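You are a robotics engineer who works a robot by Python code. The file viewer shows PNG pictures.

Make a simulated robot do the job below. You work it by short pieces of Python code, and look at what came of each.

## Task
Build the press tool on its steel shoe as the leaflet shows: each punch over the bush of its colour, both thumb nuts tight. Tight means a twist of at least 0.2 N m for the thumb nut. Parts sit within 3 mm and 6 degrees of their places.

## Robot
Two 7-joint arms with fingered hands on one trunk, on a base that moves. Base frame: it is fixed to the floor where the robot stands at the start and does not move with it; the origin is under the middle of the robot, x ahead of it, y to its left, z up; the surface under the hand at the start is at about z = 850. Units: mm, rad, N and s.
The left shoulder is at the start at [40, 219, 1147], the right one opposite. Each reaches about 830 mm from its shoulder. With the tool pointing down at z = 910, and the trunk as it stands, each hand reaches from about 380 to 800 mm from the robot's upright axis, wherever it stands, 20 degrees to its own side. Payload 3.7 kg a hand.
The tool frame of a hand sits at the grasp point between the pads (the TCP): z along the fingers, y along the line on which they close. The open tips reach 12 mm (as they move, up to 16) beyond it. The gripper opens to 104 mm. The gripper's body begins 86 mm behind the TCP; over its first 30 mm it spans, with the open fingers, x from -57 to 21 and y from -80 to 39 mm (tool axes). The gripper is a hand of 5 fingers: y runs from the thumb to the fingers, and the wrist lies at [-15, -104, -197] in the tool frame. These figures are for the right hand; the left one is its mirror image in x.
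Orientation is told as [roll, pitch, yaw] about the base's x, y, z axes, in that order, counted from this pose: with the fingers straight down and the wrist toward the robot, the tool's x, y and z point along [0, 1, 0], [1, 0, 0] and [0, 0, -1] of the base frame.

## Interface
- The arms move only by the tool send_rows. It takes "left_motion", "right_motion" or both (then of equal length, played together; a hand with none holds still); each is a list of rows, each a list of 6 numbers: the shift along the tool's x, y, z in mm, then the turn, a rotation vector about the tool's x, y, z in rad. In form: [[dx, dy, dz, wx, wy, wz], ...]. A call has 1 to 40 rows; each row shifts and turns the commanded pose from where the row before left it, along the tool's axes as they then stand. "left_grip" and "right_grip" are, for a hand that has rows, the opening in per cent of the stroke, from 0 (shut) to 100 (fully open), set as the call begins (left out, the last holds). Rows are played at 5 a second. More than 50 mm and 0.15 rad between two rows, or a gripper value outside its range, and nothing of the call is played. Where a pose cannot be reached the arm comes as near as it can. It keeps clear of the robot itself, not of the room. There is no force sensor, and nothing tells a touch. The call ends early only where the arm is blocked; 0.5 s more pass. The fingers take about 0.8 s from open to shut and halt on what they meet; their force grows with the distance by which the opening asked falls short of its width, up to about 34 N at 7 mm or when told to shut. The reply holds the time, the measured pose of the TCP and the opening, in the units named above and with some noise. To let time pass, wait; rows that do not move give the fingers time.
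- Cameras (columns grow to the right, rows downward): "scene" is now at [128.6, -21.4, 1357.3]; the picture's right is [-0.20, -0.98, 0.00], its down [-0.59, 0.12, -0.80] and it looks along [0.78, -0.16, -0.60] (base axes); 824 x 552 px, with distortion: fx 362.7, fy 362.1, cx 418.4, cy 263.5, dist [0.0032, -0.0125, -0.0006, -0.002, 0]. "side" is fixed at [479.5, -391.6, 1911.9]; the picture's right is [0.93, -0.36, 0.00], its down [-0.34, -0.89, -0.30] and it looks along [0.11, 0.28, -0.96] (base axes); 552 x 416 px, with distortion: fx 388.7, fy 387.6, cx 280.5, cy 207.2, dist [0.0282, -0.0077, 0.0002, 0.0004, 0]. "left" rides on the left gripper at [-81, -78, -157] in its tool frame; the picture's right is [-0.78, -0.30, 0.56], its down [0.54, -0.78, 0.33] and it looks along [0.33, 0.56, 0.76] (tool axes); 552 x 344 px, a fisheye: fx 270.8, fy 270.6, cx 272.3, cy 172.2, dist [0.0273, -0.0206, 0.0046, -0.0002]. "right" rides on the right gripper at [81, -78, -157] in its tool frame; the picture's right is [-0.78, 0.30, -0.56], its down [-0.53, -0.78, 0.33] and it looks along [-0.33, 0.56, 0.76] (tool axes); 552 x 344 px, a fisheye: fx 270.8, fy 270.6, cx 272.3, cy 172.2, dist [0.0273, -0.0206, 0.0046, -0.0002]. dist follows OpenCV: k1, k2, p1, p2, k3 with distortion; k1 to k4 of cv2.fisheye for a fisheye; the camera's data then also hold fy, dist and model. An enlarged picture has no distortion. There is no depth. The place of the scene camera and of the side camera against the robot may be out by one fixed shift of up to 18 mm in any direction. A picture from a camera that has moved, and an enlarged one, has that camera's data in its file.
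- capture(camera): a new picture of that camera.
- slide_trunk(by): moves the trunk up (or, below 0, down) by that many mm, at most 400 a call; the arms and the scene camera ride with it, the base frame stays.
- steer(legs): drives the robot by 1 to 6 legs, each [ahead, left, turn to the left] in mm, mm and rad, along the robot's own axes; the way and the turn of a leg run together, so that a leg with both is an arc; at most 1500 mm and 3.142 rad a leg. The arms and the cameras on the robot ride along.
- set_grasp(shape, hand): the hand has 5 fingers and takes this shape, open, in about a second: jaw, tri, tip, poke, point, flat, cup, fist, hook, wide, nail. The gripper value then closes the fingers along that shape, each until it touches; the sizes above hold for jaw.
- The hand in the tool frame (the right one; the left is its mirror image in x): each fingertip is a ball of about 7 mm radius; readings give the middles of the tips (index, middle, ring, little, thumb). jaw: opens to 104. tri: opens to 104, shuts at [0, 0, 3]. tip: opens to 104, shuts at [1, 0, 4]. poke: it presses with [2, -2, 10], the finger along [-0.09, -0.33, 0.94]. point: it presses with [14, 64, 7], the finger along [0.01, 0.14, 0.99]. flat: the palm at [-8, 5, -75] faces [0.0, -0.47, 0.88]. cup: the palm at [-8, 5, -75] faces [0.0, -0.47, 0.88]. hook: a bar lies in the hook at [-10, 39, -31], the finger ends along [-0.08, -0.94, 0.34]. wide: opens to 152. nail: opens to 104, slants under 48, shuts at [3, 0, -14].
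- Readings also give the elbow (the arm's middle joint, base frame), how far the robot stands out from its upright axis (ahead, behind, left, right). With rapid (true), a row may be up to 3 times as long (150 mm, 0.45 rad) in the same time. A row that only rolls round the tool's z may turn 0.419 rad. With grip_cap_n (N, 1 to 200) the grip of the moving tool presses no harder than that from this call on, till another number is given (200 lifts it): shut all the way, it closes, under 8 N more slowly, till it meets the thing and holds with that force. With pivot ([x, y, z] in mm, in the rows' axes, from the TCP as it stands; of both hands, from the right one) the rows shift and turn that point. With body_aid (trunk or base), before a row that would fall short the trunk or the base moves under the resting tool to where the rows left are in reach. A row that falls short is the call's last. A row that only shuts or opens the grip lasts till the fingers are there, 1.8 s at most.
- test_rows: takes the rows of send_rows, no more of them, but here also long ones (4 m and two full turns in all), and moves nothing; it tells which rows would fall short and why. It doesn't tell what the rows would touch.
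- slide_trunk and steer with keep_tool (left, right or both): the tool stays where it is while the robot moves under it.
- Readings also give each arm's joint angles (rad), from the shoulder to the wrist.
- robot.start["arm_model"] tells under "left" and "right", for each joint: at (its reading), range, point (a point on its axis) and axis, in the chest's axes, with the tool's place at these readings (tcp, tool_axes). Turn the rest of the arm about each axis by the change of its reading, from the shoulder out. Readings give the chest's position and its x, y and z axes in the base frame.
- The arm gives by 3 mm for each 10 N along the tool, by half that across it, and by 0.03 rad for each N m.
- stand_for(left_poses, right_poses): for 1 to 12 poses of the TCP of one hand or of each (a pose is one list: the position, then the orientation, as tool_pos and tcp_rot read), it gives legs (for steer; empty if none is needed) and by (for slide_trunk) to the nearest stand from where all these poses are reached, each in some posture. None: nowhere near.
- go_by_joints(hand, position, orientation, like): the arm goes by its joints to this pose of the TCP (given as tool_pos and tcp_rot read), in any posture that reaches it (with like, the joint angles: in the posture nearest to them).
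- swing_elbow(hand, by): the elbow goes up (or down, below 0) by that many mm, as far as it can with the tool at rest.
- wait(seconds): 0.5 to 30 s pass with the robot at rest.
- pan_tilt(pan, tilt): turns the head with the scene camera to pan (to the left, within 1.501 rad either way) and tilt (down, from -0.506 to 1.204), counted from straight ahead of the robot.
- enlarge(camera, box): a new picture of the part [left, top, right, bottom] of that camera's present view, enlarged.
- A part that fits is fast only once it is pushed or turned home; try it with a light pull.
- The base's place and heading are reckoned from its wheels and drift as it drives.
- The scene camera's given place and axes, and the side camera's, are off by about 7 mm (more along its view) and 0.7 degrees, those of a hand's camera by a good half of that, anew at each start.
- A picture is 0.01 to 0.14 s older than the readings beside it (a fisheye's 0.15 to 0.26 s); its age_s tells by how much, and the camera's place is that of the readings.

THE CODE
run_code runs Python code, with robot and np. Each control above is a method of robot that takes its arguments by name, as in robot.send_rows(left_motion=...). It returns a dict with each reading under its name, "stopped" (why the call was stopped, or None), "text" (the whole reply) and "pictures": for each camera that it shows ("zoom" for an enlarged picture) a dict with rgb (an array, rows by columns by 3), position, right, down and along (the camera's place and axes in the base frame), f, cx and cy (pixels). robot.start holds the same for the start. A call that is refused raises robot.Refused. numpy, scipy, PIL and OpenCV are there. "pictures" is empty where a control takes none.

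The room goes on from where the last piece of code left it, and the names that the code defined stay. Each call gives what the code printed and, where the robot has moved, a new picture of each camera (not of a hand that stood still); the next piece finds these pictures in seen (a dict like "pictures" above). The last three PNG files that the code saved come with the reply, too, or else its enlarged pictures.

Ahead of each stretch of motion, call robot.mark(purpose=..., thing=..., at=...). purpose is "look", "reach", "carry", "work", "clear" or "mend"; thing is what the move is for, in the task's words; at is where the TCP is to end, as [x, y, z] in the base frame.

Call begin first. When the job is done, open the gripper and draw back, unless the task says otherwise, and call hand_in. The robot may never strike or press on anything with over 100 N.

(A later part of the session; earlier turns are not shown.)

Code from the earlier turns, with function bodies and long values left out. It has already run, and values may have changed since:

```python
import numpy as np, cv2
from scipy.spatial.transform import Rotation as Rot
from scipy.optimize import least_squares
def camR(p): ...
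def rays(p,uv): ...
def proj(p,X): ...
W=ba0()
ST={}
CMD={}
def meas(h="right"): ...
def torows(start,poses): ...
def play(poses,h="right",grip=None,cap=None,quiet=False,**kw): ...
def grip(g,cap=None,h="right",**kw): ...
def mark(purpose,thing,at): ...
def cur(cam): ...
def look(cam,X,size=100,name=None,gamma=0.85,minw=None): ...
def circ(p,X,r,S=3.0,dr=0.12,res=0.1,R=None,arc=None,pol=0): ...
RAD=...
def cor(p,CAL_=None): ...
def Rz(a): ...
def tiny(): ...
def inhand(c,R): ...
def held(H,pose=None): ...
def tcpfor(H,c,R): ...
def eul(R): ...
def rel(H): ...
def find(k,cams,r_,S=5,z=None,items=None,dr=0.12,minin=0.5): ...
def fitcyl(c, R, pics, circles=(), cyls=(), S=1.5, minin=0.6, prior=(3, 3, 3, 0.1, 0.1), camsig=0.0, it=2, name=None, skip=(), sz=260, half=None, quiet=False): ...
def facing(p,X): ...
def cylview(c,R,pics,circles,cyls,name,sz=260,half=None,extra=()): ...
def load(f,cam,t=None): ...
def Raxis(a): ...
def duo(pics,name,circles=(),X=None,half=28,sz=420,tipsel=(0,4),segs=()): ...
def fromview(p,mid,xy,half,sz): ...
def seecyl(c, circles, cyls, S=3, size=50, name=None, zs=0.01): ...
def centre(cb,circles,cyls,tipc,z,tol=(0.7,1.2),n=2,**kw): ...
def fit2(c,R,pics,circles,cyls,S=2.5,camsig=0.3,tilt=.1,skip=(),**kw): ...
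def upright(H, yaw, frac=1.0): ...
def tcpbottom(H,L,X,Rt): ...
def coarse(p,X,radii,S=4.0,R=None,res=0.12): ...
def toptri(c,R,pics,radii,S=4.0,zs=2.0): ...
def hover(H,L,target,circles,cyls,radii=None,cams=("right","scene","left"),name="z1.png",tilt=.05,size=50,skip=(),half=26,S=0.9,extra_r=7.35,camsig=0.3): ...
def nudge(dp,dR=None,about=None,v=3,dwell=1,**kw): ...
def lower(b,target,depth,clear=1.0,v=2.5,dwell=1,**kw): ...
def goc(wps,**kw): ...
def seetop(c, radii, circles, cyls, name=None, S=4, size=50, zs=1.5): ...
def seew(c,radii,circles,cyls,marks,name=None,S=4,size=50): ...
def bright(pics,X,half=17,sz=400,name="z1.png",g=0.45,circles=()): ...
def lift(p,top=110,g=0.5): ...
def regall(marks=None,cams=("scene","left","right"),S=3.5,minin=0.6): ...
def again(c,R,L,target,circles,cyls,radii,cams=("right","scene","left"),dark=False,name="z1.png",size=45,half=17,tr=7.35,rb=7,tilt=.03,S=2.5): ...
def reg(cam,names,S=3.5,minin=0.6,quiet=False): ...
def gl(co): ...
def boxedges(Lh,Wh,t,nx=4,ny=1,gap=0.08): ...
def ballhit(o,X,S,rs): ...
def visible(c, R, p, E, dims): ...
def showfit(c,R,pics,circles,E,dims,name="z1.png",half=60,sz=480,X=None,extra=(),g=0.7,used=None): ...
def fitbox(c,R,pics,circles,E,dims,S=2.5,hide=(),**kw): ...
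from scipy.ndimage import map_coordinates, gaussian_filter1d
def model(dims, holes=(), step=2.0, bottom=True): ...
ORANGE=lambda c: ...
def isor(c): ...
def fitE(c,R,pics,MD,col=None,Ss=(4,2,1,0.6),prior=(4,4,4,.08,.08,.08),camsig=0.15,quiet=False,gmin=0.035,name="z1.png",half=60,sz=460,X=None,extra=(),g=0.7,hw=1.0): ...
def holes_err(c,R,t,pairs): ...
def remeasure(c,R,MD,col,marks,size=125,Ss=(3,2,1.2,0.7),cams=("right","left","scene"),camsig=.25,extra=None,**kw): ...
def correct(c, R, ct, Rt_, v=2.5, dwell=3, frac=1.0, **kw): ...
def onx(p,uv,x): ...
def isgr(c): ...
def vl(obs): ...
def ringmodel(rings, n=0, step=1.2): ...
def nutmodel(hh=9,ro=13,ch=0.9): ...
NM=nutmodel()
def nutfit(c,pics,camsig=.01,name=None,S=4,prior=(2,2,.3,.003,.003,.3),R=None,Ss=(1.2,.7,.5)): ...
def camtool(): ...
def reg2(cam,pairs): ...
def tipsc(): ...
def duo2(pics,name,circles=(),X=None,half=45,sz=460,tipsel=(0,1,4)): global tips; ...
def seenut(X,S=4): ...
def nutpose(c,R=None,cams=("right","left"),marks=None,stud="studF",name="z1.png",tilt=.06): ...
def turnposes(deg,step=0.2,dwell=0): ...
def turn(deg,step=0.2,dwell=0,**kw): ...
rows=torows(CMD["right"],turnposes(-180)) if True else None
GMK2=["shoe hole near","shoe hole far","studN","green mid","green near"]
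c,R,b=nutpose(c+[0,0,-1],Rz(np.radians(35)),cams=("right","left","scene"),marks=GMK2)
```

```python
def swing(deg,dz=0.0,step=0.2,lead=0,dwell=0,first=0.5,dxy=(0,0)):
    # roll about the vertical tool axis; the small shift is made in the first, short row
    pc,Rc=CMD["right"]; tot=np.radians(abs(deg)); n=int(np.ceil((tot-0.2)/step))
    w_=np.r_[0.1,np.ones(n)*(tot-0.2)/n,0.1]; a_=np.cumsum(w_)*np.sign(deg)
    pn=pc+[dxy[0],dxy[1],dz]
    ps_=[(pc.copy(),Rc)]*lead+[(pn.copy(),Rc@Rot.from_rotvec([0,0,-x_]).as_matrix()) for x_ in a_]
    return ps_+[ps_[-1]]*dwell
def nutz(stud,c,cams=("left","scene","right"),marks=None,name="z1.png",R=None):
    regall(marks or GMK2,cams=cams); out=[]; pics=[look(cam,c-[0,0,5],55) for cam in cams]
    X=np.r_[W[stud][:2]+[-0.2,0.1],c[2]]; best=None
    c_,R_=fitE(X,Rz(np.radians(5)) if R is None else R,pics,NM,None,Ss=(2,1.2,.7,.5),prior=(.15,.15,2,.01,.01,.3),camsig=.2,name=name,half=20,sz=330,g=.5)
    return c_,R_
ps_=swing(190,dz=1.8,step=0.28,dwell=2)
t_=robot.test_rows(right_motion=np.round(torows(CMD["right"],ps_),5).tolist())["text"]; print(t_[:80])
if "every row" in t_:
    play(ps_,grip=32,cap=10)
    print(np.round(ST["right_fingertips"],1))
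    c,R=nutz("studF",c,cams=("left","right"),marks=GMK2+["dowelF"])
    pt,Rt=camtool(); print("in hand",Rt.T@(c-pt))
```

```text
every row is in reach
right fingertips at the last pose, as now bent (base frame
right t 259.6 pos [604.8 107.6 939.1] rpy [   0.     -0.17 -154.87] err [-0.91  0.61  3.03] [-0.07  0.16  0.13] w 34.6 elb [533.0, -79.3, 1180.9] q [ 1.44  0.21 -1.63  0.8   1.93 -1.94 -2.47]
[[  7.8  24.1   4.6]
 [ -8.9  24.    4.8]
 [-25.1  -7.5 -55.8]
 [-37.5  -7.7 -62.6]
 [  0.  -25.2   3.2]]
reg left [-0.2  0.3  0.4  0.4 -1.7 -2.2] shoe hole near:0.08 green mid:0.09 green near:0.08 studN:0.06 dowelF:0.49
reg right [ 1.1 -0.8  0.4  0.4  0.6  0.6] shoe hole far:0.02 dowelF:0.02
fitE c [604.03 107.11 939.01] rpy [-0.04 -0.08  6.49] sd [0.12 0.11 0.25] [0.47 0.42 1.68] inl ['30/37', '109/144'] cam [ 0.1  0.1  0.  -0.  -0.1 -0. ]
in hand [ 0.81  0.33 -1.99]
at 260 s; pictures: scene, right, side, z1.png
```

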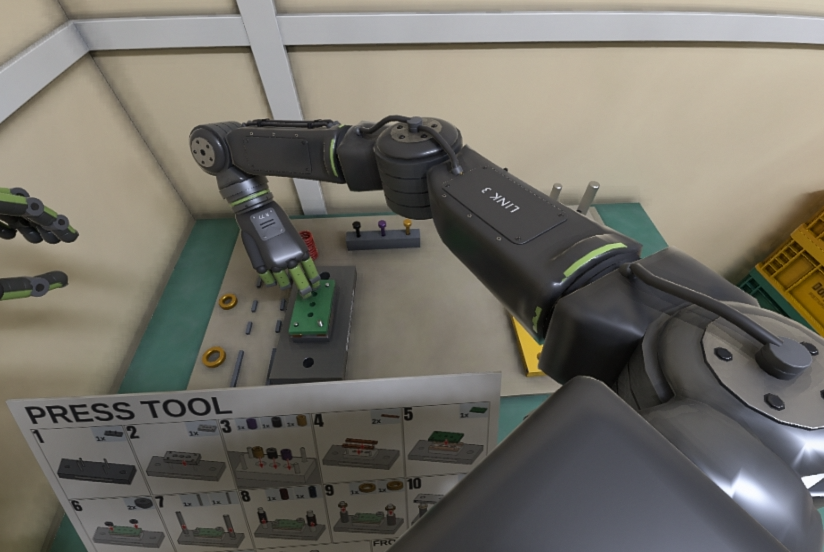

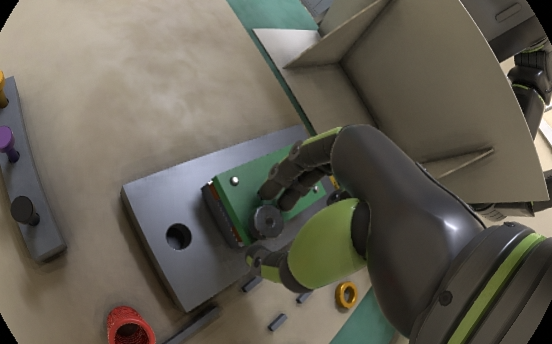

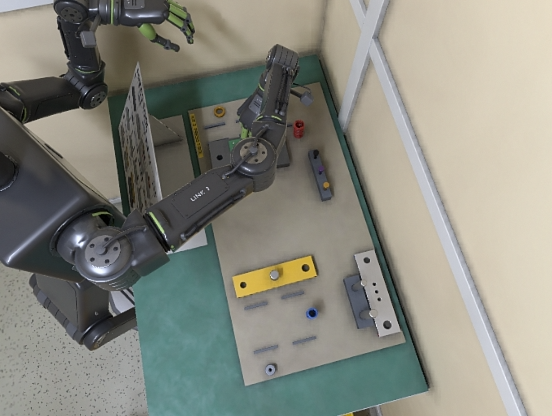

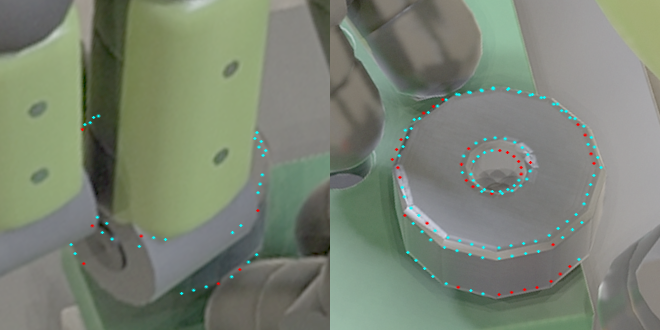

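```python
def stroke(deg=200,cap=10,dz=-1.6,step=0.25):
    return play(swing(-deg,dz=dz,step=step,lead=1,dwell=1),grip=10,cap=cap)
def back(deg=200,dz=1.05,step=0.3):
    return play(swing(deg,dz=dz,step=step,dwell=1),grip=32)
ang=np.radians(6.5); hist=[]
for k in range(2):
    stroke()
    ang-=np.radians(200); c,R=nutz("studF",c+[0,0,-.5],cams=("left","right"),marks=GMK2+["dowelN"],R=Rz(ang),name=f"z{k+1}.png")
    print("   expected angle",np.degrees(ang)%30,"seen",eul(R)[2]%30,"in hand",camtool()[1].T@(c-camtool()[0])); ang=np.radians(eul(R)[2])
    if k<1: back()
```

```text
right t 263.8 pos [603.6 105.7 936.1] rpy [ 0.23 -0.06  5.1 ] err [-2.11 -1.29  1.63] [ 0.23 -0.04  0.1 ] w 20.4 elb [549.1, -210.1, 1170.4] q [ 1.38  0.61 -1.64  1.93  0.72 -1.57  1.75]
reg left [ 0.5 -0.3  1.8  0.  -0.7 -0.1] shoe hole near:0.01 green mid:0.05 green near:0.04 studN:0.04 dowelN:0.95
reg right [ 3.3 -1.6 -0.3  1.7 -0.2 -1.6] green mid:0.97 green near:0.04 dowelN:0.95
fitE c [604.06 107.15 938.92] rpy [  0.05   0.13 162.5 ] sd [0.14 0.12 0.3 ] [0.49 0.47 1.91] inl ['76/106', '56/85'] cam [-0. -0. -0. -0. -0.  0.]
   expected angle 16.5 seen 12.499821527973864 in hand [ 2.22 -1.61 -2.02]
right t 267.0 pos [606.1 106.7 936.6] rpy [  -0.17   -0.23 -154.93] err [ 0.39 -0.29  1.08] [0.06 0.28 0.07] w 35.9 elb [533.4, -81.9, 1187.1] q [ 1.45  0.2  -1.68  0.8   1.96 -1.92 -2.48]
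right t 271.3 pos [602.7 106.  936.2] rpy [0.34 0.   5.1 ] err [-3.01 -0.99  2.28] [0.34 0.03 0.1 ] w 20.6 elb [551.2, -203.5, 1181.4] q [ 1.42  0.6  -1.7   1.93  0.74 -1.54  1.79]
reg left [-0.1  0.4  1.8 -0.5 -1.3  0.8] shoe hole near:0.01 green mid:0.06 green near:0.02 studN:0.07 dowelN:0.92
reg right [ 1.6 -0.   1.7  0.2  0.2 -0.4] green mid:0.08 green near:0.10 dowelN:0.07
fitE c [604.   107.1  938.47] rpy [ -0.12  -0.12 -47.06] sd [0.13 0.12 0.29] [0.44 0.44 1.52] inl ['72/101', '125/142'] cam [-0.  -0.1 -0.   0.1  0.1  0. ]
   expected angle 22.499821527973857 seen 12.93936293451312 in hand [ 0.39 -1.54 -5.42]
at 271 s; pictures: scene, right, side, z1.png, z2.png
```

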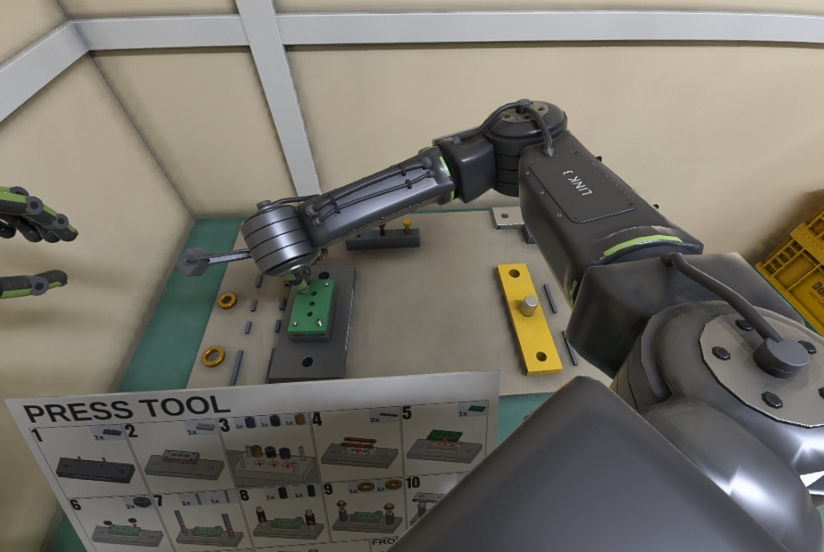

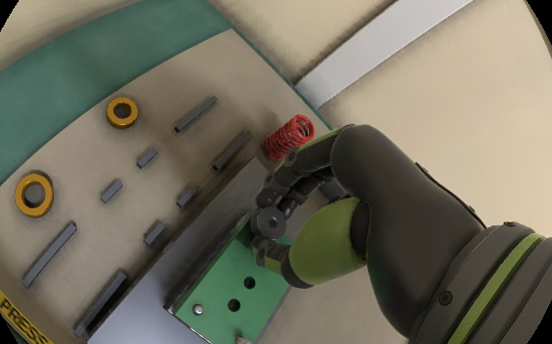

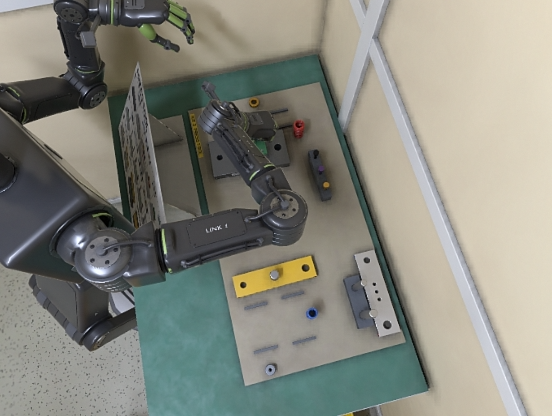

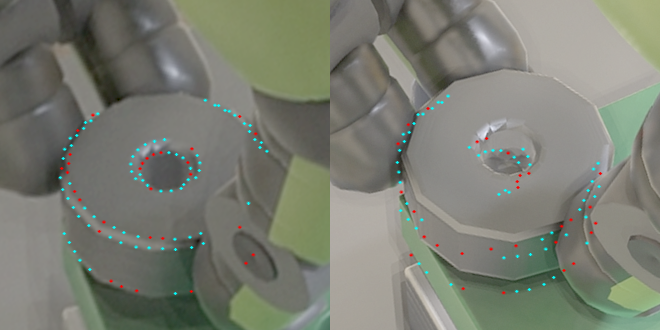

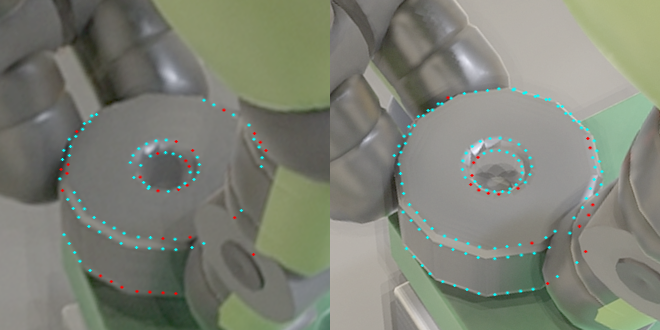

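```python
GL=["shoe hole near","green mid","green near","studN"]
def nutzl(stud,z,marks=GL,name=None):
    reg("left",marks,quiet=True); X=np.r_[W[stud][:2]+[-0.2,0.1],z]; p=look("left",X-[0,0,5],55); out=[]
    for a_ in (0,10,20):
        c_,R_=fitE(X,Rz(np.radians(a_)),[p],NM,None,Ss=(1.5,1.0,.6),prior=(.05,.05,2,.005,.005,.3),camsig=.02,name=name,half=20,sz=330,g=.5,quiet=True); out.append((c_[2],eul(R_)[2]%30))
    print("   nut top",np.round(out,2).tolist()); return float(np.median([o_[0] for o_ in out]))
zt=nutzl("studF",938.5)
for k in range(4):
    back(dz=1.3 if k==0 else 0); stroke(dz=-0.55)
    zn=nutzl("studF",zt-0.5,name="z1.png")
    if zt-zn<0.15: zt=zn; break
    zt=zn
```

```text
nut top [[938.26, 12.32], [938.44, 15.01], [938.33, 10.36]]
right t 274.5 pos [604.6 107.2 936.6] rpy [  -0.06   -0.11 -155.1 ] err [-1.11  0.21  1.38] [ 0.    0.13 -0.1 ] w 35.3 elb [532.4, -76.2, 1192.1] q [ 1.47  0.2  -1.73  0.79  2.01 -1.9  -2.49]
right t 279.1 pos [604.4 104.2 935.9] rpy [ 0.06 -0.34  4.64] err [-1.31 -2.79  1.23] [ 0.09 -0.34 -0.36] w 17.7 elb [549.7, -201.8, 1194.3] q [ 1.47  0.59 -1.76  1.93  0.76 -1.52  1.83]
   nut top [[937.85, 6.0], [937.86, 7.51], [937.87, 10.0]]
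right t 282.3 pos [604.4 107.7 935.8] rpy [   0.06   -0.06 -154.99] err [-1.31  0.71  1.13] [-0.08  0.03  0.01] w 32.6 elb [533.3, -82.3, 1190.0] q [ 1.47  0.2  -1.72  0.81  2.   -1.9  -2.48]
right t 286.8 pos [604.  107.1 935.1] rpy [ 0.34 -0.29  4.81] err [-1.71  0.11  0.98] [ 0.37 -0.26 -0.19] w 19.0 elb [552.4, -198.9, 1192.4] q [ 1.46  0.59 -1.75  1.92  0.75 -1.51  1.83]
   nut top [[937.38, 8.55], [937.32, 10.92], [937.24, 10.58]]
right t 290.1 pos [606.1 107.9 936. ] rpy [   0.      0.17 -155.16] err [0.39 0.91 1.88] [ 0.07 -0.16 -0.16] w 34.1 elb [535.1, -80.1, 1192.8] q [ 1.47  0.2  -1.72  0.8   2.   -1.89 -2.48]
right t 294.4 pos [603.2 106.9 935.7] rpy [ 0.52 -0.34  4.87] err [-2.51 -0.09  2.13] [ 0.54 -0.3  -0.13] w 19.6 elb [552.7, -202.2, 1190.7] q [ 1.46  0.6  -1.75  1.93  0.75 -1.51  1.83]
   nut top [[936.84, 9.2], [936.89, 7.18], [936.85, 7.08]]
right t 297.6 pos [604.9 107.  934.8] rpy [   0.06   -0.17 -155.16] err [-0.81  0.01  1.23] [-0.12  0.13 -0.16] w 35.2 elb [534.6, -78.7, 1190.4] q [ 1.48  0.2  -1.74  0.81  2.02 -1.89 -2.48]
right t 301.8 pos [602.2 106.  935.3] rpy [-0.06  0.06  4.7 ] err [-3.51 -0.99  2.28] [-0.06  0.05 -0.3 ] w 21.1 elb [552.0, -203.8, 1193.6] q [ 1.46  0.59 -1.75  1.92  0.76 -1.52  1.82]
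   nut top [[936.11, 21.18], [936.02, 21.03], [936.06, 18.42]]
at 302 s; pictures: scene, side, z1.png
```

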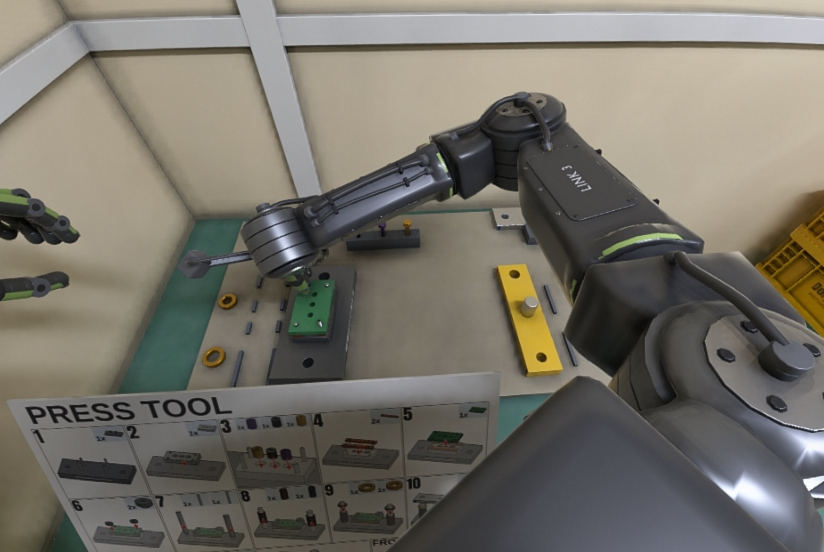

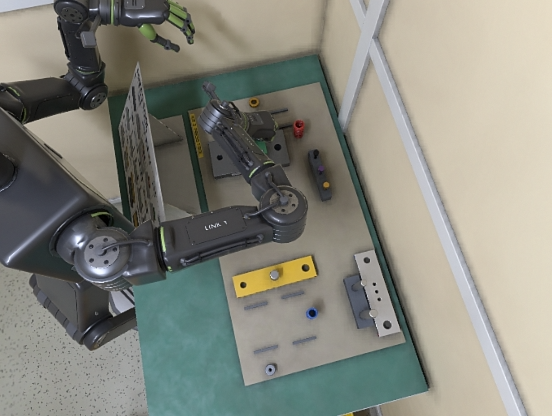

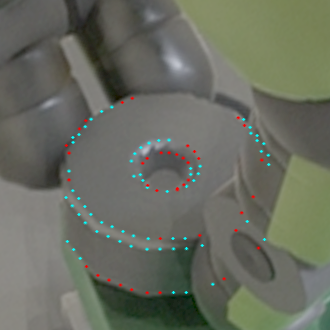

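```python
def fing(): 
    f_=np.array(ST["right_fingertips"])[[0,1,4]]; print("   tips",np.round(f_,1).tolist(),"skew",round(np.degrees(np.arctan2(f_[:2,0].mean()-f_[2,0],f_[:2,1].mean()-f_[2,1])),1))
fing()
back(dz=0); stroke(dz=-0.5); fing()
zt=nutzl("studF",zt-0.4,name="z1.png")
p=look("right",W["studF"],60,"z2.png",gamma=0.6)
```

```text
tips [[7.6, 16.5, 3.2], [-8.7, 15.1, 3.1], [-1.4, -18.4, 3.7]] skew 1.4
right t 304.9 pos [603.3 107.  935. ] rpy [  -0.23    0.06 -155.21] err [-2.41  0.01  1.98] [ 0.23  0.04 -0.21] w 33.5 elb [533.2, -79.3, 1188.5] q [ 1.46  0.21 -1.71  0.81  2.   -1.9  -2.48]
right t 309.2 pos [603.9 106.3 934.3] rpy [0.34 0.   5.27] err [-1.81 -0.69  1.78] [0.34 0.03 0.27] w 19.4 elb [551.1, -204.6, 1190.0] q [ 1.46  0.6  -1.74  1.93  0.76 -1.51  1.81]
   tips [[8.7, 16.3, 3.9], [-8.6, 16.1, 2.8], [-2.2, -18.3, 3.7]] skew 3.7
   nut top [[935.84, 13.79], [935.84, 13.53], [935.75, 13.66]]
at 309 s; pictures: scene, side, z1.png, z2.png
```

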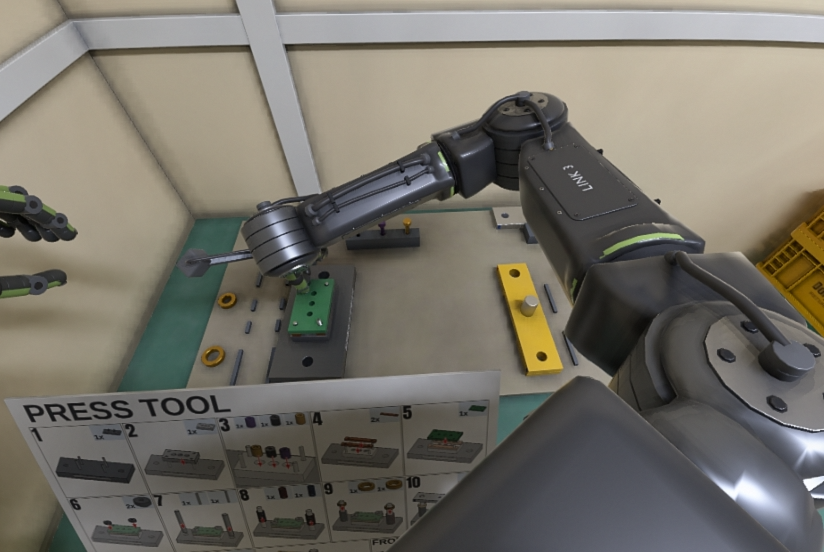

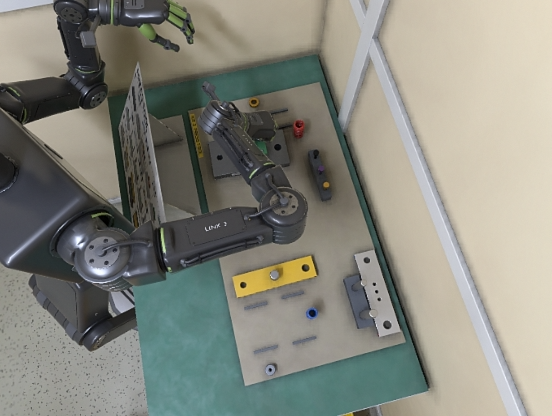

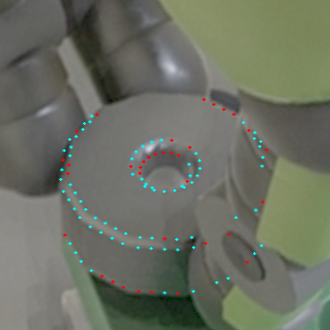

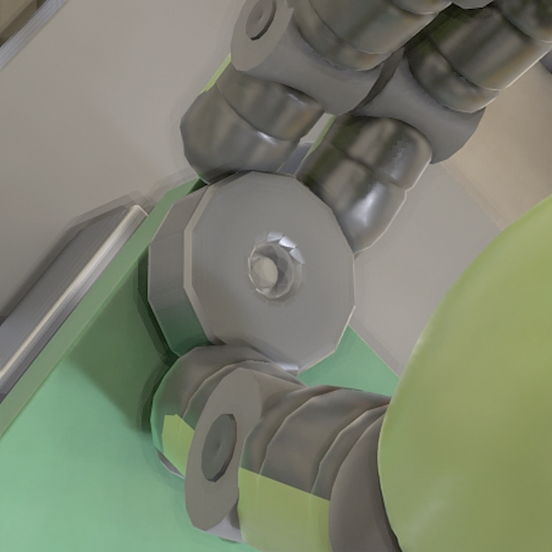

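```python
def nutang(c0_,name=None):
    p=look("right",c0_,50); X=coarse(p,c0_,[12.0,4.2],3.5)[0]
    c_,R_=fitE(X,np.eye(3),[p],NM,None,Ss=(1.2,.7),prior=(2,2,.3,.003,.003,.3),camsig=.01,name=None,quiet=True)
    q_=cor(p); o=q_["position"]; im=np.log(cv2.GaussianBlur(p["rgb"].astype(np.float32),(0,0),0.7).mean(2)+15)
    th=np.radians(np.arange(0,360,1.5)); er=np.c_[np.cos(th),np.sin(th),0*th]; vis=er@(o-c_)>0; best=[]
    rs=np.arange(10.8,14.0,0.05); sc=np.zeros(30)
    for r0,z_,m_ in ((12.1,0,np.ones(len(th),bool)),(13,-.9,vis),(13,-9,er@(o-c_)/np.linalg.norm((o-c_)[:2])>0.35)):
        Q=c_+er[:,None]*rs[None,:,None]+[0,0,z_]; uv=np.asarray(proj(q_,Q.reshape(-1,3))).reshape(len(th),len(rs),2)
        G=np.abs(gaussian_filter1d(map_coordinates(im,[uv[...,1],uv[...,0]],order=1),1.2,axis=1,order=1)); G=np.minimum(G/(G.max(1,keepdims=True)+0.004),1)
        for a_ in range(30):
            d=(np.degrees(th)-a_)%30-15; rp=np.cos(np.radians(15))/np.cos(np.radians(d))*r0; tot=0
            for sec in range(6):
                k=m_&(np.degrees(th)//60==sec)
                if k.sum()>15: tot+=max(G[k,np.clip(np.rint((rp[k]+dr-rs[0])/.05).astype(int),0,len(rs)-1)].sum() for dr in np.arange(-.45,.46,.05))
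            sc[a_]+=tot
    z_=(np.maximum(sc-np.percentile(sc,60),0)*np.exp(2j*np.pi*np.arange(30)/30)).sum(); a_=np.degrees(np.angle(z_))/12%30
    if name: fitE(c_,Rz(np.radians(a_)),[p],NM,None,Ss=(.5,),prior=(.3,.3,.01,.001,.001,.001),camsig=.01,name=name,quiet=True,half=18,sz=400,g=.5)
    return a_,(sc.max()-sc.min())/sc.mean()
XF=np.r_[W["studF"][:2],935.7]
print(nutang(XF,"z1.png"),nutang(XF))
```

```text
(np.float64(12.278031674826453), np.float64(0.548008690755412)) (np.float64(12.306808705095058), np.float64(0.545712916558473))
at 309 s; pictures: z1.png
```

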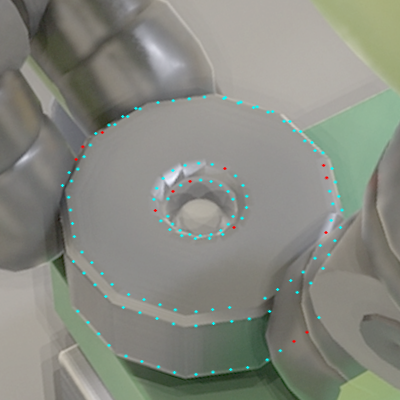

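```python
back(dz=0)
a0,_=nutang(XF); print("open",round(a0,1))
play(swing(-45,dz=-0.3,step=0.2,lead=1,dwell=2),grip=10,cap=12); fing()
a1_,q_=nutang(XF,"z1.png"); print("angle",round(a1_,1),"change mod 30",round((a0-a1_)%30,1),q_)
for k in range(2):
    a0=a1_
    play(swing(-75,step=0.2,dwell=2)); fing()
    a1_,q_=nutang(XF,f"z{k+2}.png"); ch=(a0-a1_)%30; print("angle",round(a1_,1),"change mod 30",round(ch,1),q_)
    if abs(ch-15)>5: break
```

```text
right t 312.4 pos [604.4 106.3 935.2] rpy [   0.11    0.   -155.39] err [-1.31 -0.69  2.68] [-0.1  -0.05 -0.39] w 34.3 elb [532.0, -78.9, 1187.3] q [ 1.46  0.2  -1.72  0.8   1.99 -1.9  -2.48]
open 11.7
right t 314.6 pos [605.7 105.6 933. ] rpy [  0.23   0.23 159.97] err [-0.01 -1.39  0.78] [-0.29 -0.14 -0.03] w 20.2 elb [547.3, -163.1, 1179.9] q [ 1.42  0.46 -1.62  1.06  2.14 -1.53 -1.78]
   tips [[9.6, 14.9, 2.6], [-8.0, 16.4, 3.1], [-2.9, -15.3, 2.5]] skew 6.8
angle 16.7 change mod 30 25.0 0.3590197499191042
right t 316.7 pos [602.4 105.7 934.7] rpy [ 0.06 -0.23 84.91] err [-3.31 -1.29  2.48] [ 0.23  0.04 -0.09] w 21.1 elb [538.2, -270.0, 1224.8] q [ 1.6   0.81 -1.92  1.75  1.62 -0.6  -0.14]
   tips [[7.8, 15.4, 2.9], [-9.2, 16.5, 3.4], [5.3, -15.5, 2.3]] skew -10.8
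angle 16.4 change mod 30 0.3 0.30908209457235775
at 317 s; pictures: scene, right, side, z1.png, z2.png
```

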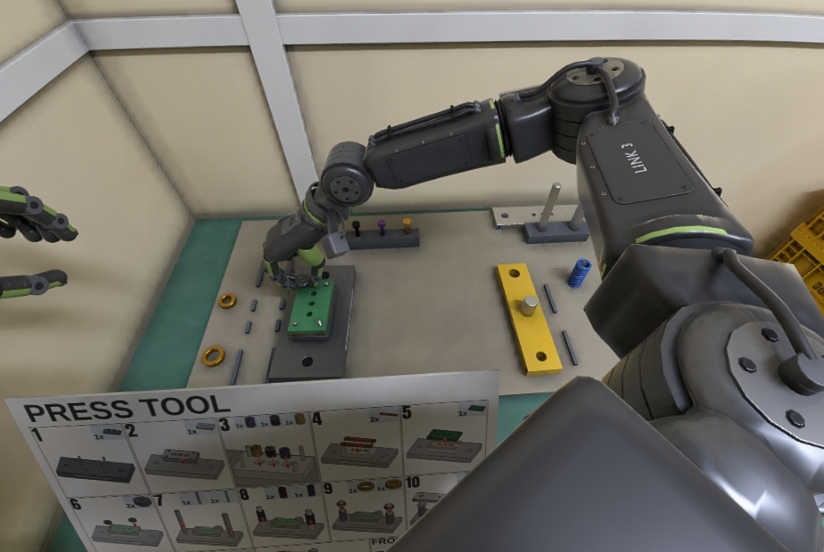

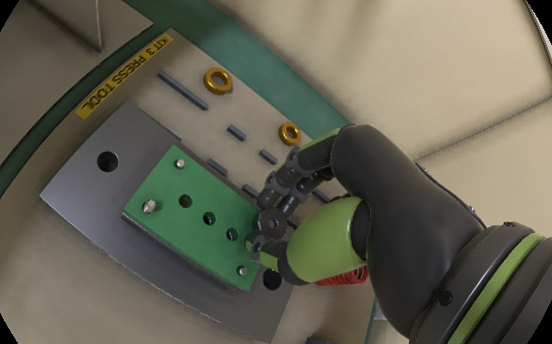

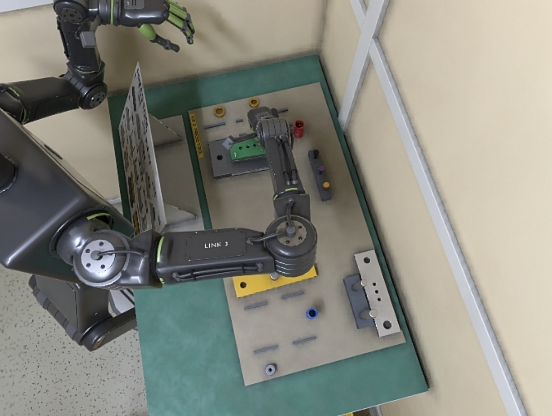

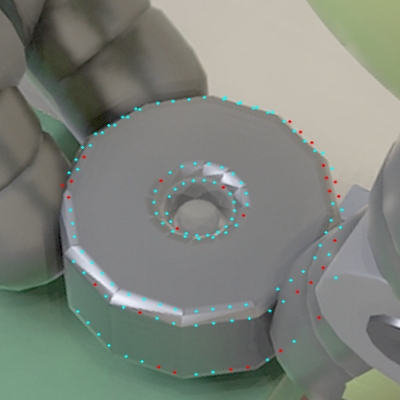

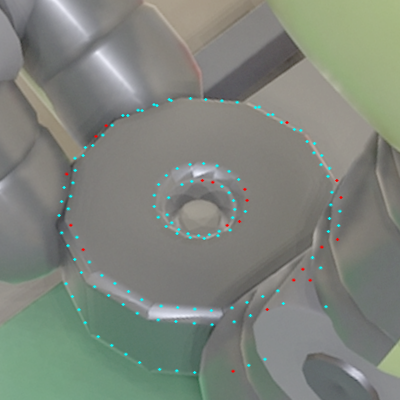

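```python
play(swing(50,dz=0,step=0.25,dwell=2,dxy=(0.8,0.5)),grip=32)
a0,_=nutang(XF); print("open",round(a0,1))
grip(10,cap=200); fing()
a1_,q_=nutang(XF,"z1.png"); print("angle",round(a1_,1),q_)
for k in range(2):
    a0=a1_
    play(swing(-20,step=0.15,dwell=2)); fing()
    a1_,q_=nutang(XF,f"z{k+2}.png"); ch=(a0-a1_+5)%30-5; print("angle",round(a1_,1),"turned",round(ch,1),q_)
```

```text
right t 318.5 pos [606.3 106.5 934.7] rpy [  0.     0.06 134.7 ] err [-0.21 -0.99  2.48] [-0.04 -0.04 -0.3 ] w 34.5 elb [546.7, -212.0, 1186.9] q [ 1.45  0.62 -1.66  1.29  2.16 -1.21 -1.39]
open 17.6
right t 319.8 pos [606.5 106.3 933.6] rpy [ -0.11   0.06 134.65] err [-0.01 -1.19  1.38] [ 0.04 -0.12 -0.35] w 15.9 elb [548.0, -209.3, 1189.3] q [ 1.44  0.63 -1.66  1.29  2.16 -1.2  -1.39]
   tips [[4.5, 17.4, 3.5], [-13.0, 9.3, 2.1], [0.6, -15.5, 2.1]] skew -9.5
angle 17.5 0.31103952457380407
right t 321.3 pos [607.9 108.4 933.7] rpy [ -0.34  -0.11 114.76] err [1.39 0.91 1.48] [ 0.25 -0.26 -0.24] w 15.1 elb [542.5, -247.0, 1194.3] q [ 1.46  0.73 -1.7   1.48  2.05 -0.93 -1.02]
   tips [[8.6, 16.1, 4.1], [-8.9, 11.5, 3.4], [-2.9, -14.9, 1.5]] skew 5.5
angle 17.6 turned -0.1 0.2955361048384592
right t 322.8 pos [611.3 106.7 932.6] rpy [-0.23 -0.34 94.94] err [ 4.79 -0.79  0.38] [ 0.36 -0.2  -0.06] w 15.0 elb [544.2, -265.4, 1216.2] q [ 1.55  0.8  -1.84  1.66  1.83 -0.68 -0.51]
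   tips [[7.3, 16.2, 4.8], [-9.1, 8.5, 2.0], [-2.9, -14.9, 1.5]] skew 4.2
angle 14.3 turned 3.3 0.2855351348766569
at 323 s; pictures: scene, right, side, z1.png, z2.png, z3.png
```

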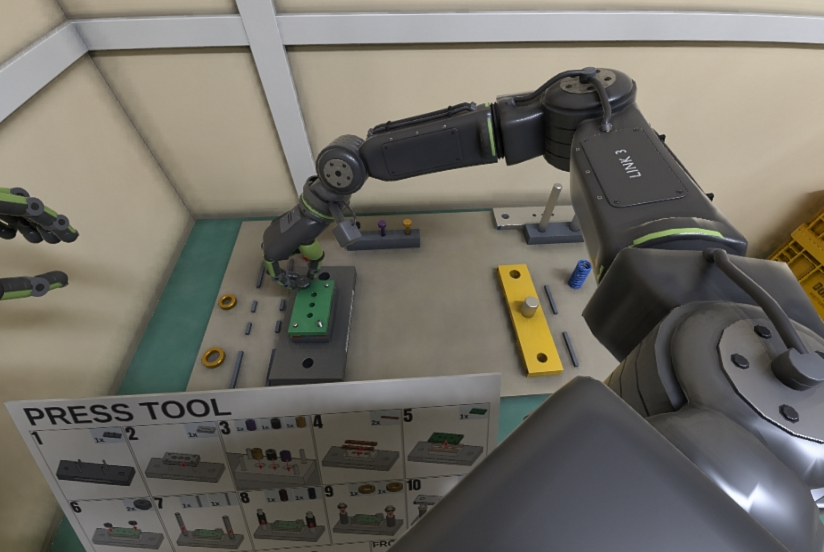

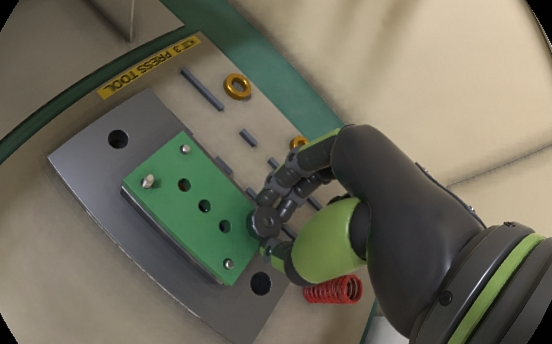

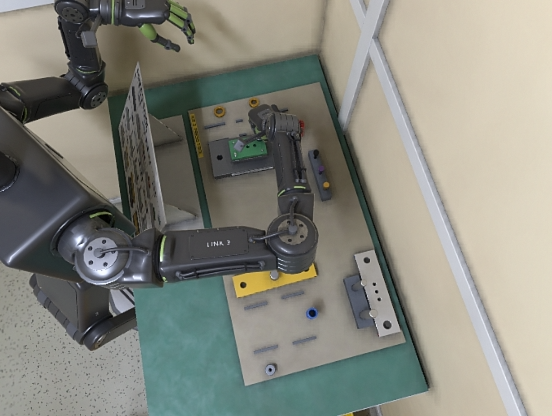

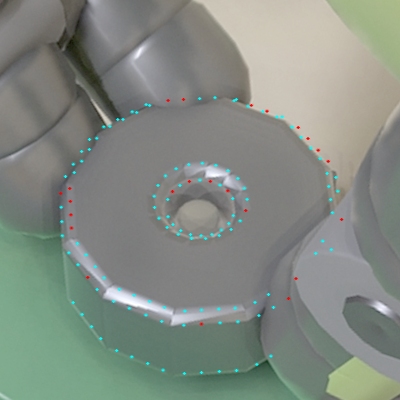

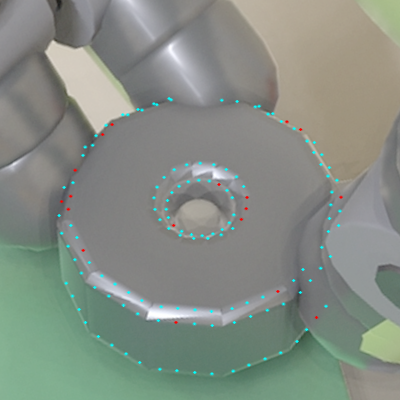

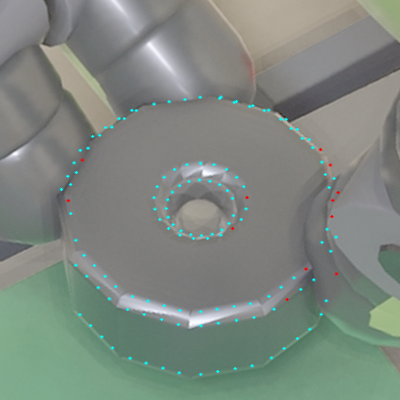

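```python
def headings(marks=("shoe hole near","shoe hole far","studN","green mid","green near","dowelF")):
    out=[]
    for i in range(2):
        reg("right",list(marks),S=5,quiet=i>0); q_=cor(cur("right")); 
    obs={}
    for k in marks:
        p=look("right",W[k],40)
        if p is None: continue
        m=circ(p,W[k],RAD[k],S=1.2,dr=.05)
        if m["inl"]>.6: q_=cor(p); obs[k]=camR(q_).T@rays(q_,m["uv"])[0]
    return obs,camR(cor(cur("right"))),cor(cur("right"))["position"],meas()
def windup(h0,h1):
    ks=[k for k in h0[0] if k in h1[0]]
    def solve(h):
        def res(x):
            Rc_=Rot.from_rotvec(x[3:]*1e-3).as_matrix()@h1[1]; o=h1[2]+x[:3]
            return np.r_[np.concatenate([np.cross(Rc_@h[0][k],W[k]-o)/.05 for k in ks]),x[:3]/8,x[3:]/[3,3,20]]
        return least_squares(res,np.zeros(6)).x
    d=solve(h0)-solve(h1); dr=Rot.from_matrix(h0[3][1]@h1[3][1].T).as_rotvec()*1e3
    print("   loaded minus free: camera",d.round(1),ks,"| readings",(h0[3][0]-h1[3][0]).round(1),dr.round(1),"mrad -> twist",round(d[5]/30,2),round(dr[2]/30,2),"N m")
h0=headings()
grip(32,cap=20)
h1=headings()
windup(h0,h1)
print(nutang(XF))
reg("scene",["shoe hole near","shoe hole far","studN","green mid","yellow hole red","yellow hole blue","pplate hole blue","black punch","purple punch"])
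```

```text
reg right [-2.3 -2.2 -1.2  2.  -5.7 -1.9] shoe hole near:0.05 shoe hole far:0.04 green mid:0.20 green near:0.13 studN:0.12 dowelF:0.67
right t 324.1 pos [606.3 107.1 934.2] rpy [-0.06 -0.06 94.65] err [-0.21 -0.39  1.98] [ 0.06 -0.05 -0.35] w 35.4 elb [540.8, -265.0, 1214.5] q [ 1.55  0.8  -1.84  1.66  1.83 -0.68 -0.49]
reg right [ 0.8 -0.5 -0.   0.3 -0.   0.9] shoe hole near:0.05 green mid:0.10 green near:0.09 shoe hole far:0.05 studN:0.16 dowelF:0.16
   loaded minus free: camera [ 1.6 -0.8 -0.9  1.9 -0.4  7.7] ['shoe hole near', 'shoe hole far', 'studN', 'green mid', 'green near', 'dowelF'] | readings [ 5.  -0.4 -1.6] [ 5.2 -2.6  5. ] mrad -> twist 0.26 0.17 N m
(np.float64(15.081179415371203), np.float64(0.36700620059780736))
reg scene [ 0.7  0.5  0.5  0.1 -0.7  0.4] shoe hole near:0.05 green mid:0.18 yellow hole red:0.04 yellow hole blue:0.07 pplate hole blue:0.09 studN:0.10 purple punch:1.36
at 324 s; pictures: scene, right, side, 1966_zoom.png, 1967_zoom.png, 1968_zoom.png
```

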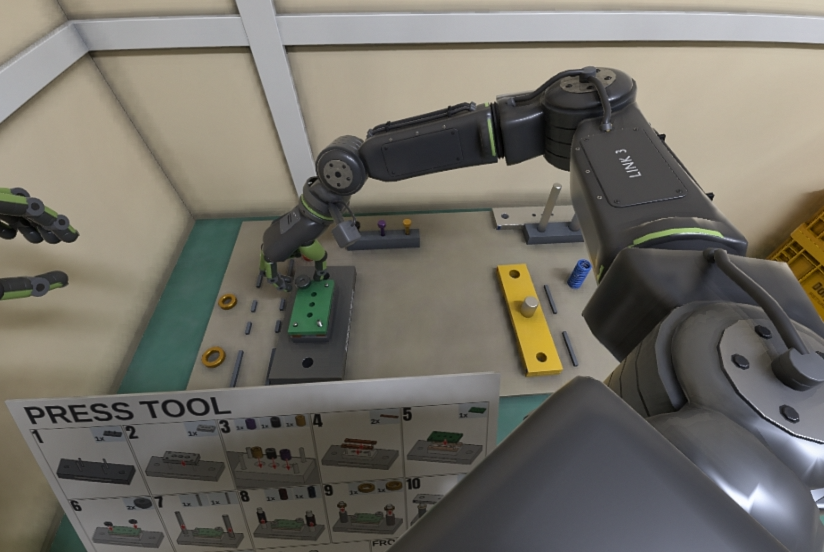

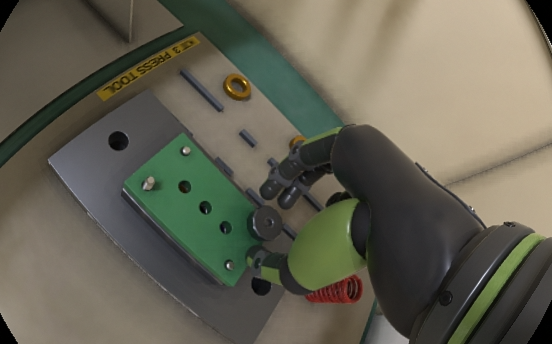

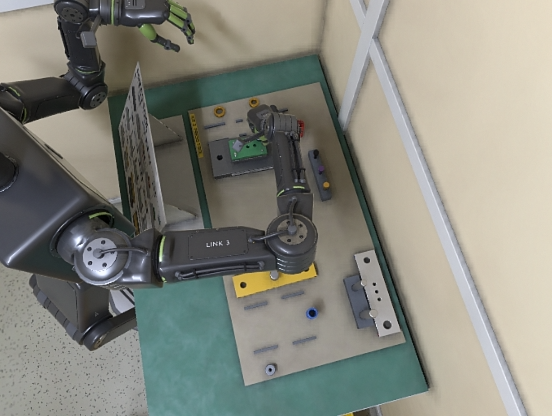

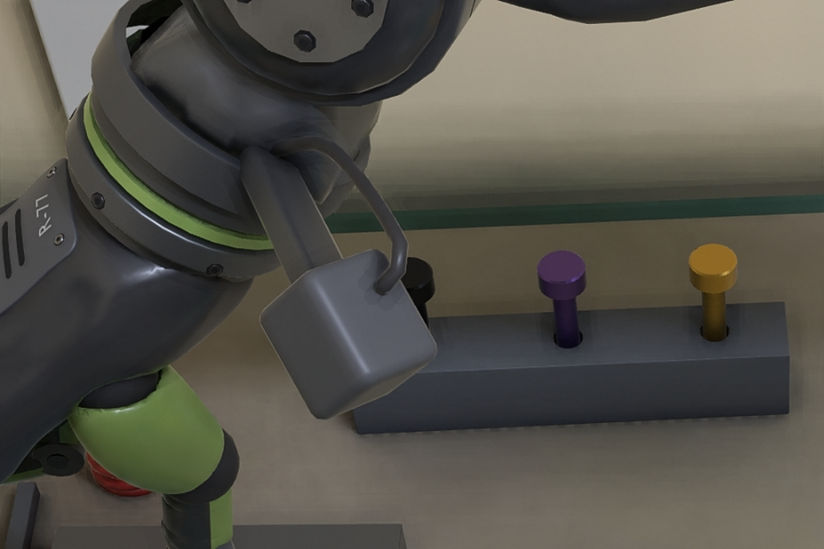

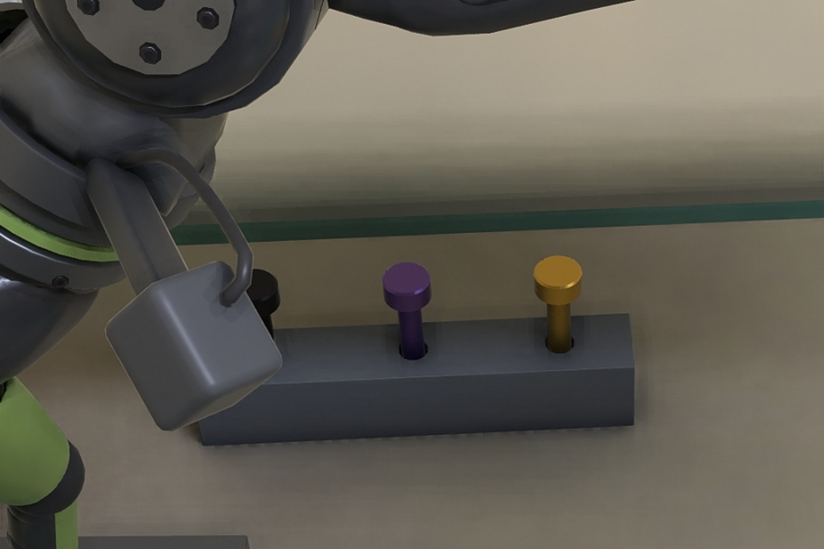

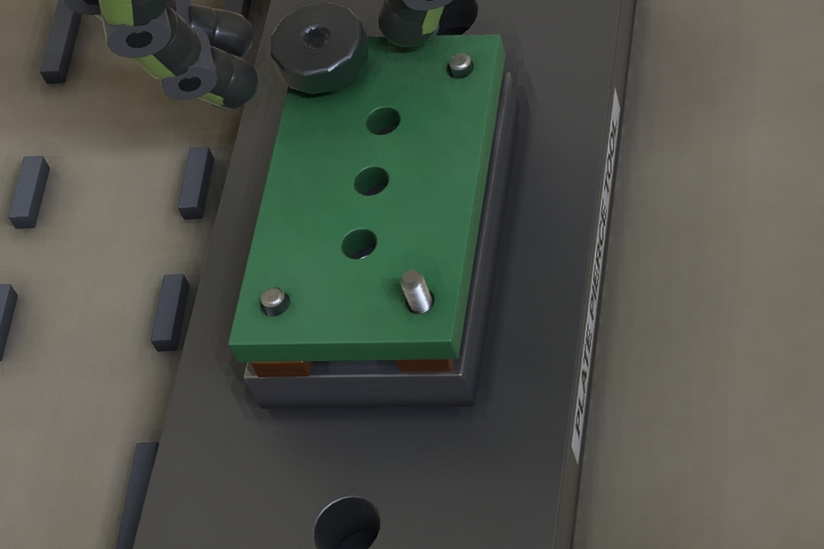

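```python
tiny()
XF=np.r_[W["studF"][:2]+[-.2,.1],935.4]
pt,Rt=camtool(); e=Rt.T@(XF-pt); print("in hand",e)
d=Rt@np.array([e[0]+0.3,e[1],0])*0.7
play(swing(30,dz=0,step=0.2,dwell=2,dxy=d[:2]))
reg("right",["shoe hole near","shoe hole far","studN","green mid","green near","dowelF"]); pt,Rt=camtool(); print("in hand",Rt.T@(XF-pt))
a1_,_=nutang(XF); print("open",round(a1_,1))
grip(10,cap=200); fing()
for k in range(3):
    a0=a1_
    play(swing(-25,step=0.15,dwell=2)); fing()
    a1_,q_=nutang(XF,f"z{k+1}.png"); ch=(a0-a1_+5)%30-5; print("angle",round(a1_,1),"turned",round(ch,1),q_)
    if np.linalg.norm((meas()[0]-CMD["right"][0])[:2])>6: break
```

```text
in hand [ 1.18 -1.13 -2.62]
right t 325.5 pos [604.9 105.9 932.9] rpy [ -0.11  -0.34 124.56] err [-0.64 -0.72  0.68] [ 0.35  0.1  -0.44] w 34.9 elb [548.0, -231.0, 1191.6] q [ 1.45  0.69 -1.69  1.4   2.13 -1.06 -1.22]
reg right [ 0.7  0.3  1.6 -0.8  0.6 -0.3] shoe hole near:0.03 shoe hole far:0.04 green mid:0.21 green near:0.10 studN:0.07 dowelF:0.78
in hand [ 0.3  -0.57 -3.84]
open 15.7
right t 326.8 pos [605.1 105.7 932.2] rpy [ -0.11  -0.34 124.56] err [-0.44 -0.92 -0.02] [ 0.35  0.1  -0.44] w 13.0 elb [548.0, -231.0, 1191.6] q [ 1.45  0.69 -1.69  1.4   2.13 -1.06 -1.22]
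   tips [[10.3, 14.2, 3.8], [-7.2, 15.1, 4.1], [-1.3, -15.4, 3.4]] skew 5.4
right t 328.5 pos [604.8 104.1 933.1] rpy [ 0.11  0.06 99.92] err [-0.74 -2.52  0.88] [-0.08  0.1  -0.08] w 15.0 elb [538.6, -265.2, 1211.1] q [ 1.52  0.79 -1.8   1.62  1.9  -0.74 -0.65]
   tips [[9.0, 13.8, 4.0], [-8.6, 15.1, 3.5], [-1.3, -15.4, 3.4]] skew 2.9
angle 15.3 turned 0.4 0.2641393272287083
right t 329.9 pos [602.4 106.4 933. ] rpy [ 0.4  -0.29 75.23] err [-3.14 -0.22  0.78] [0.38 0.31 0.23] w 13.9 elb [542.4, -270.9, 1235.9] q [ 1.64  0.81 -1.98  1.81  1.37 -0.56  0.26]
   tips [[9.0, 13.2, 4.1], [-8.0, 15.7, 4.0], [-3.0, -17.2, 2.8]] skew 6.3
angle 6.9 turned 8.4 0.29048776638615326
right t 331.6 pos [603.  113.  934.6] rpy [ 0.46 -0.74 49.96] err [-2.54  6.38  2.38] [ 0.87 -0.13 -0.04] w 7.6 elb [541.8, -260.2, 1223.9] q [ 1.6   0.79 -1.92  1.94  0.87 -0.84  1.08]
   tips [[8.0, 8.7, 3.6], [-7.1, 12.1, 5.1], [12.8, -2.5, -1.3]] skew -43.8
angle 22.0 turned 14.8 0.06356265172043611
at 332 s; pictures: scene, right, side, z1.png, z2.png, z3.png
```

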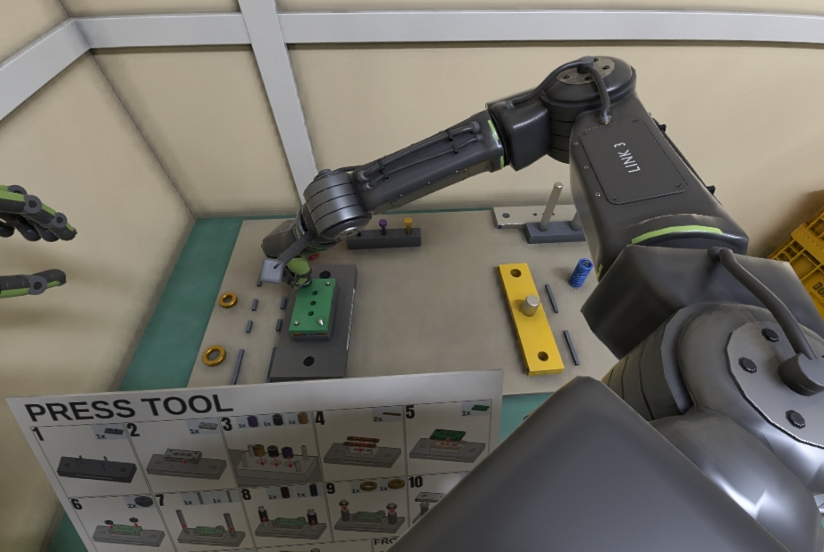

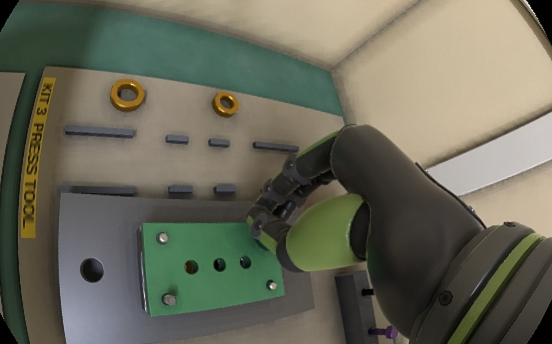

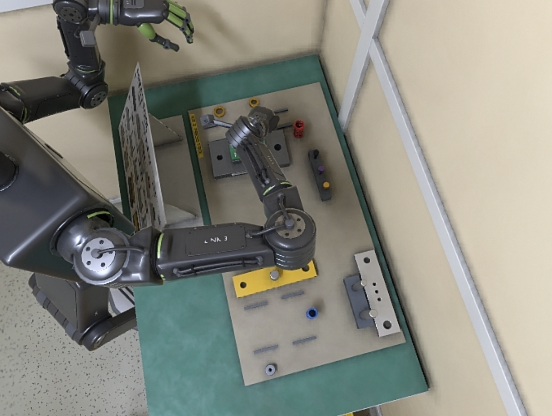

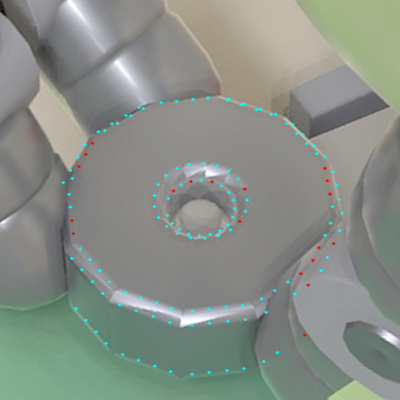

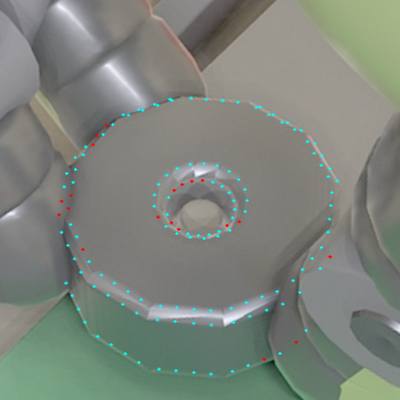

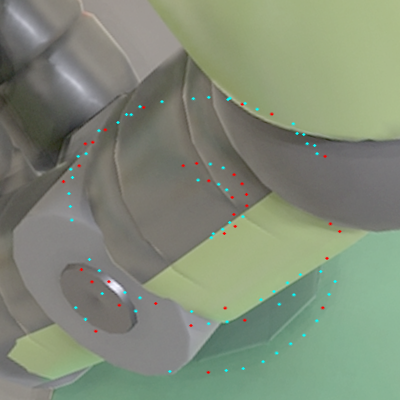

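```python
mark("clear","thumb nut",meas()[0])
grip(34,cap=20); fing()
print(nutang(XF,"z1.png"))
reg("scene",["shoe hole near","shoe hole far","studN","green mid","yellow hole red","yellow hole blue","pplate hole blue"])
zt=nutzl("studF",935.4,name="z2.png")
look("left",W["studF"]-[0,0,10],70,"z3.png",gamma=.6)
```

```text
right t 333.4 pos [604.8 106.2 934.4] rpy [-0.11 -0.29 49.62] err [-0.74 -0.42  2.18] [ 0.14 -0.27 -0.38] w 35.2 elb [539.5, -266.2, 1225.2] q [ 1.61  0.79 -1.92  1.94  0.87 -0.85  1.07]
   tips [[8.2, 25.0, 4.0], [-9.3, 25.2, 4.9], [0.1, -25.8, 3.0]] skew -0.7
(np.float64(2.7354104590454216), np.float64(0.5539010581254167))
reg scene [ 0.4  0.3  0.6 -0.1 -0.1  0.2] shoe hole near:0.06 green mid:0.29 yellow hole red:0.05 yellow hole blue:0.04 pplate hole blue:0.04 shoe hole far:0.07
   nut top [[936.31, 4.04], [936.31, 4.22], [936.32, 2.18]]
at 333 s; pictures: scene, right, side, z1.png, z2.png, z3.png
```

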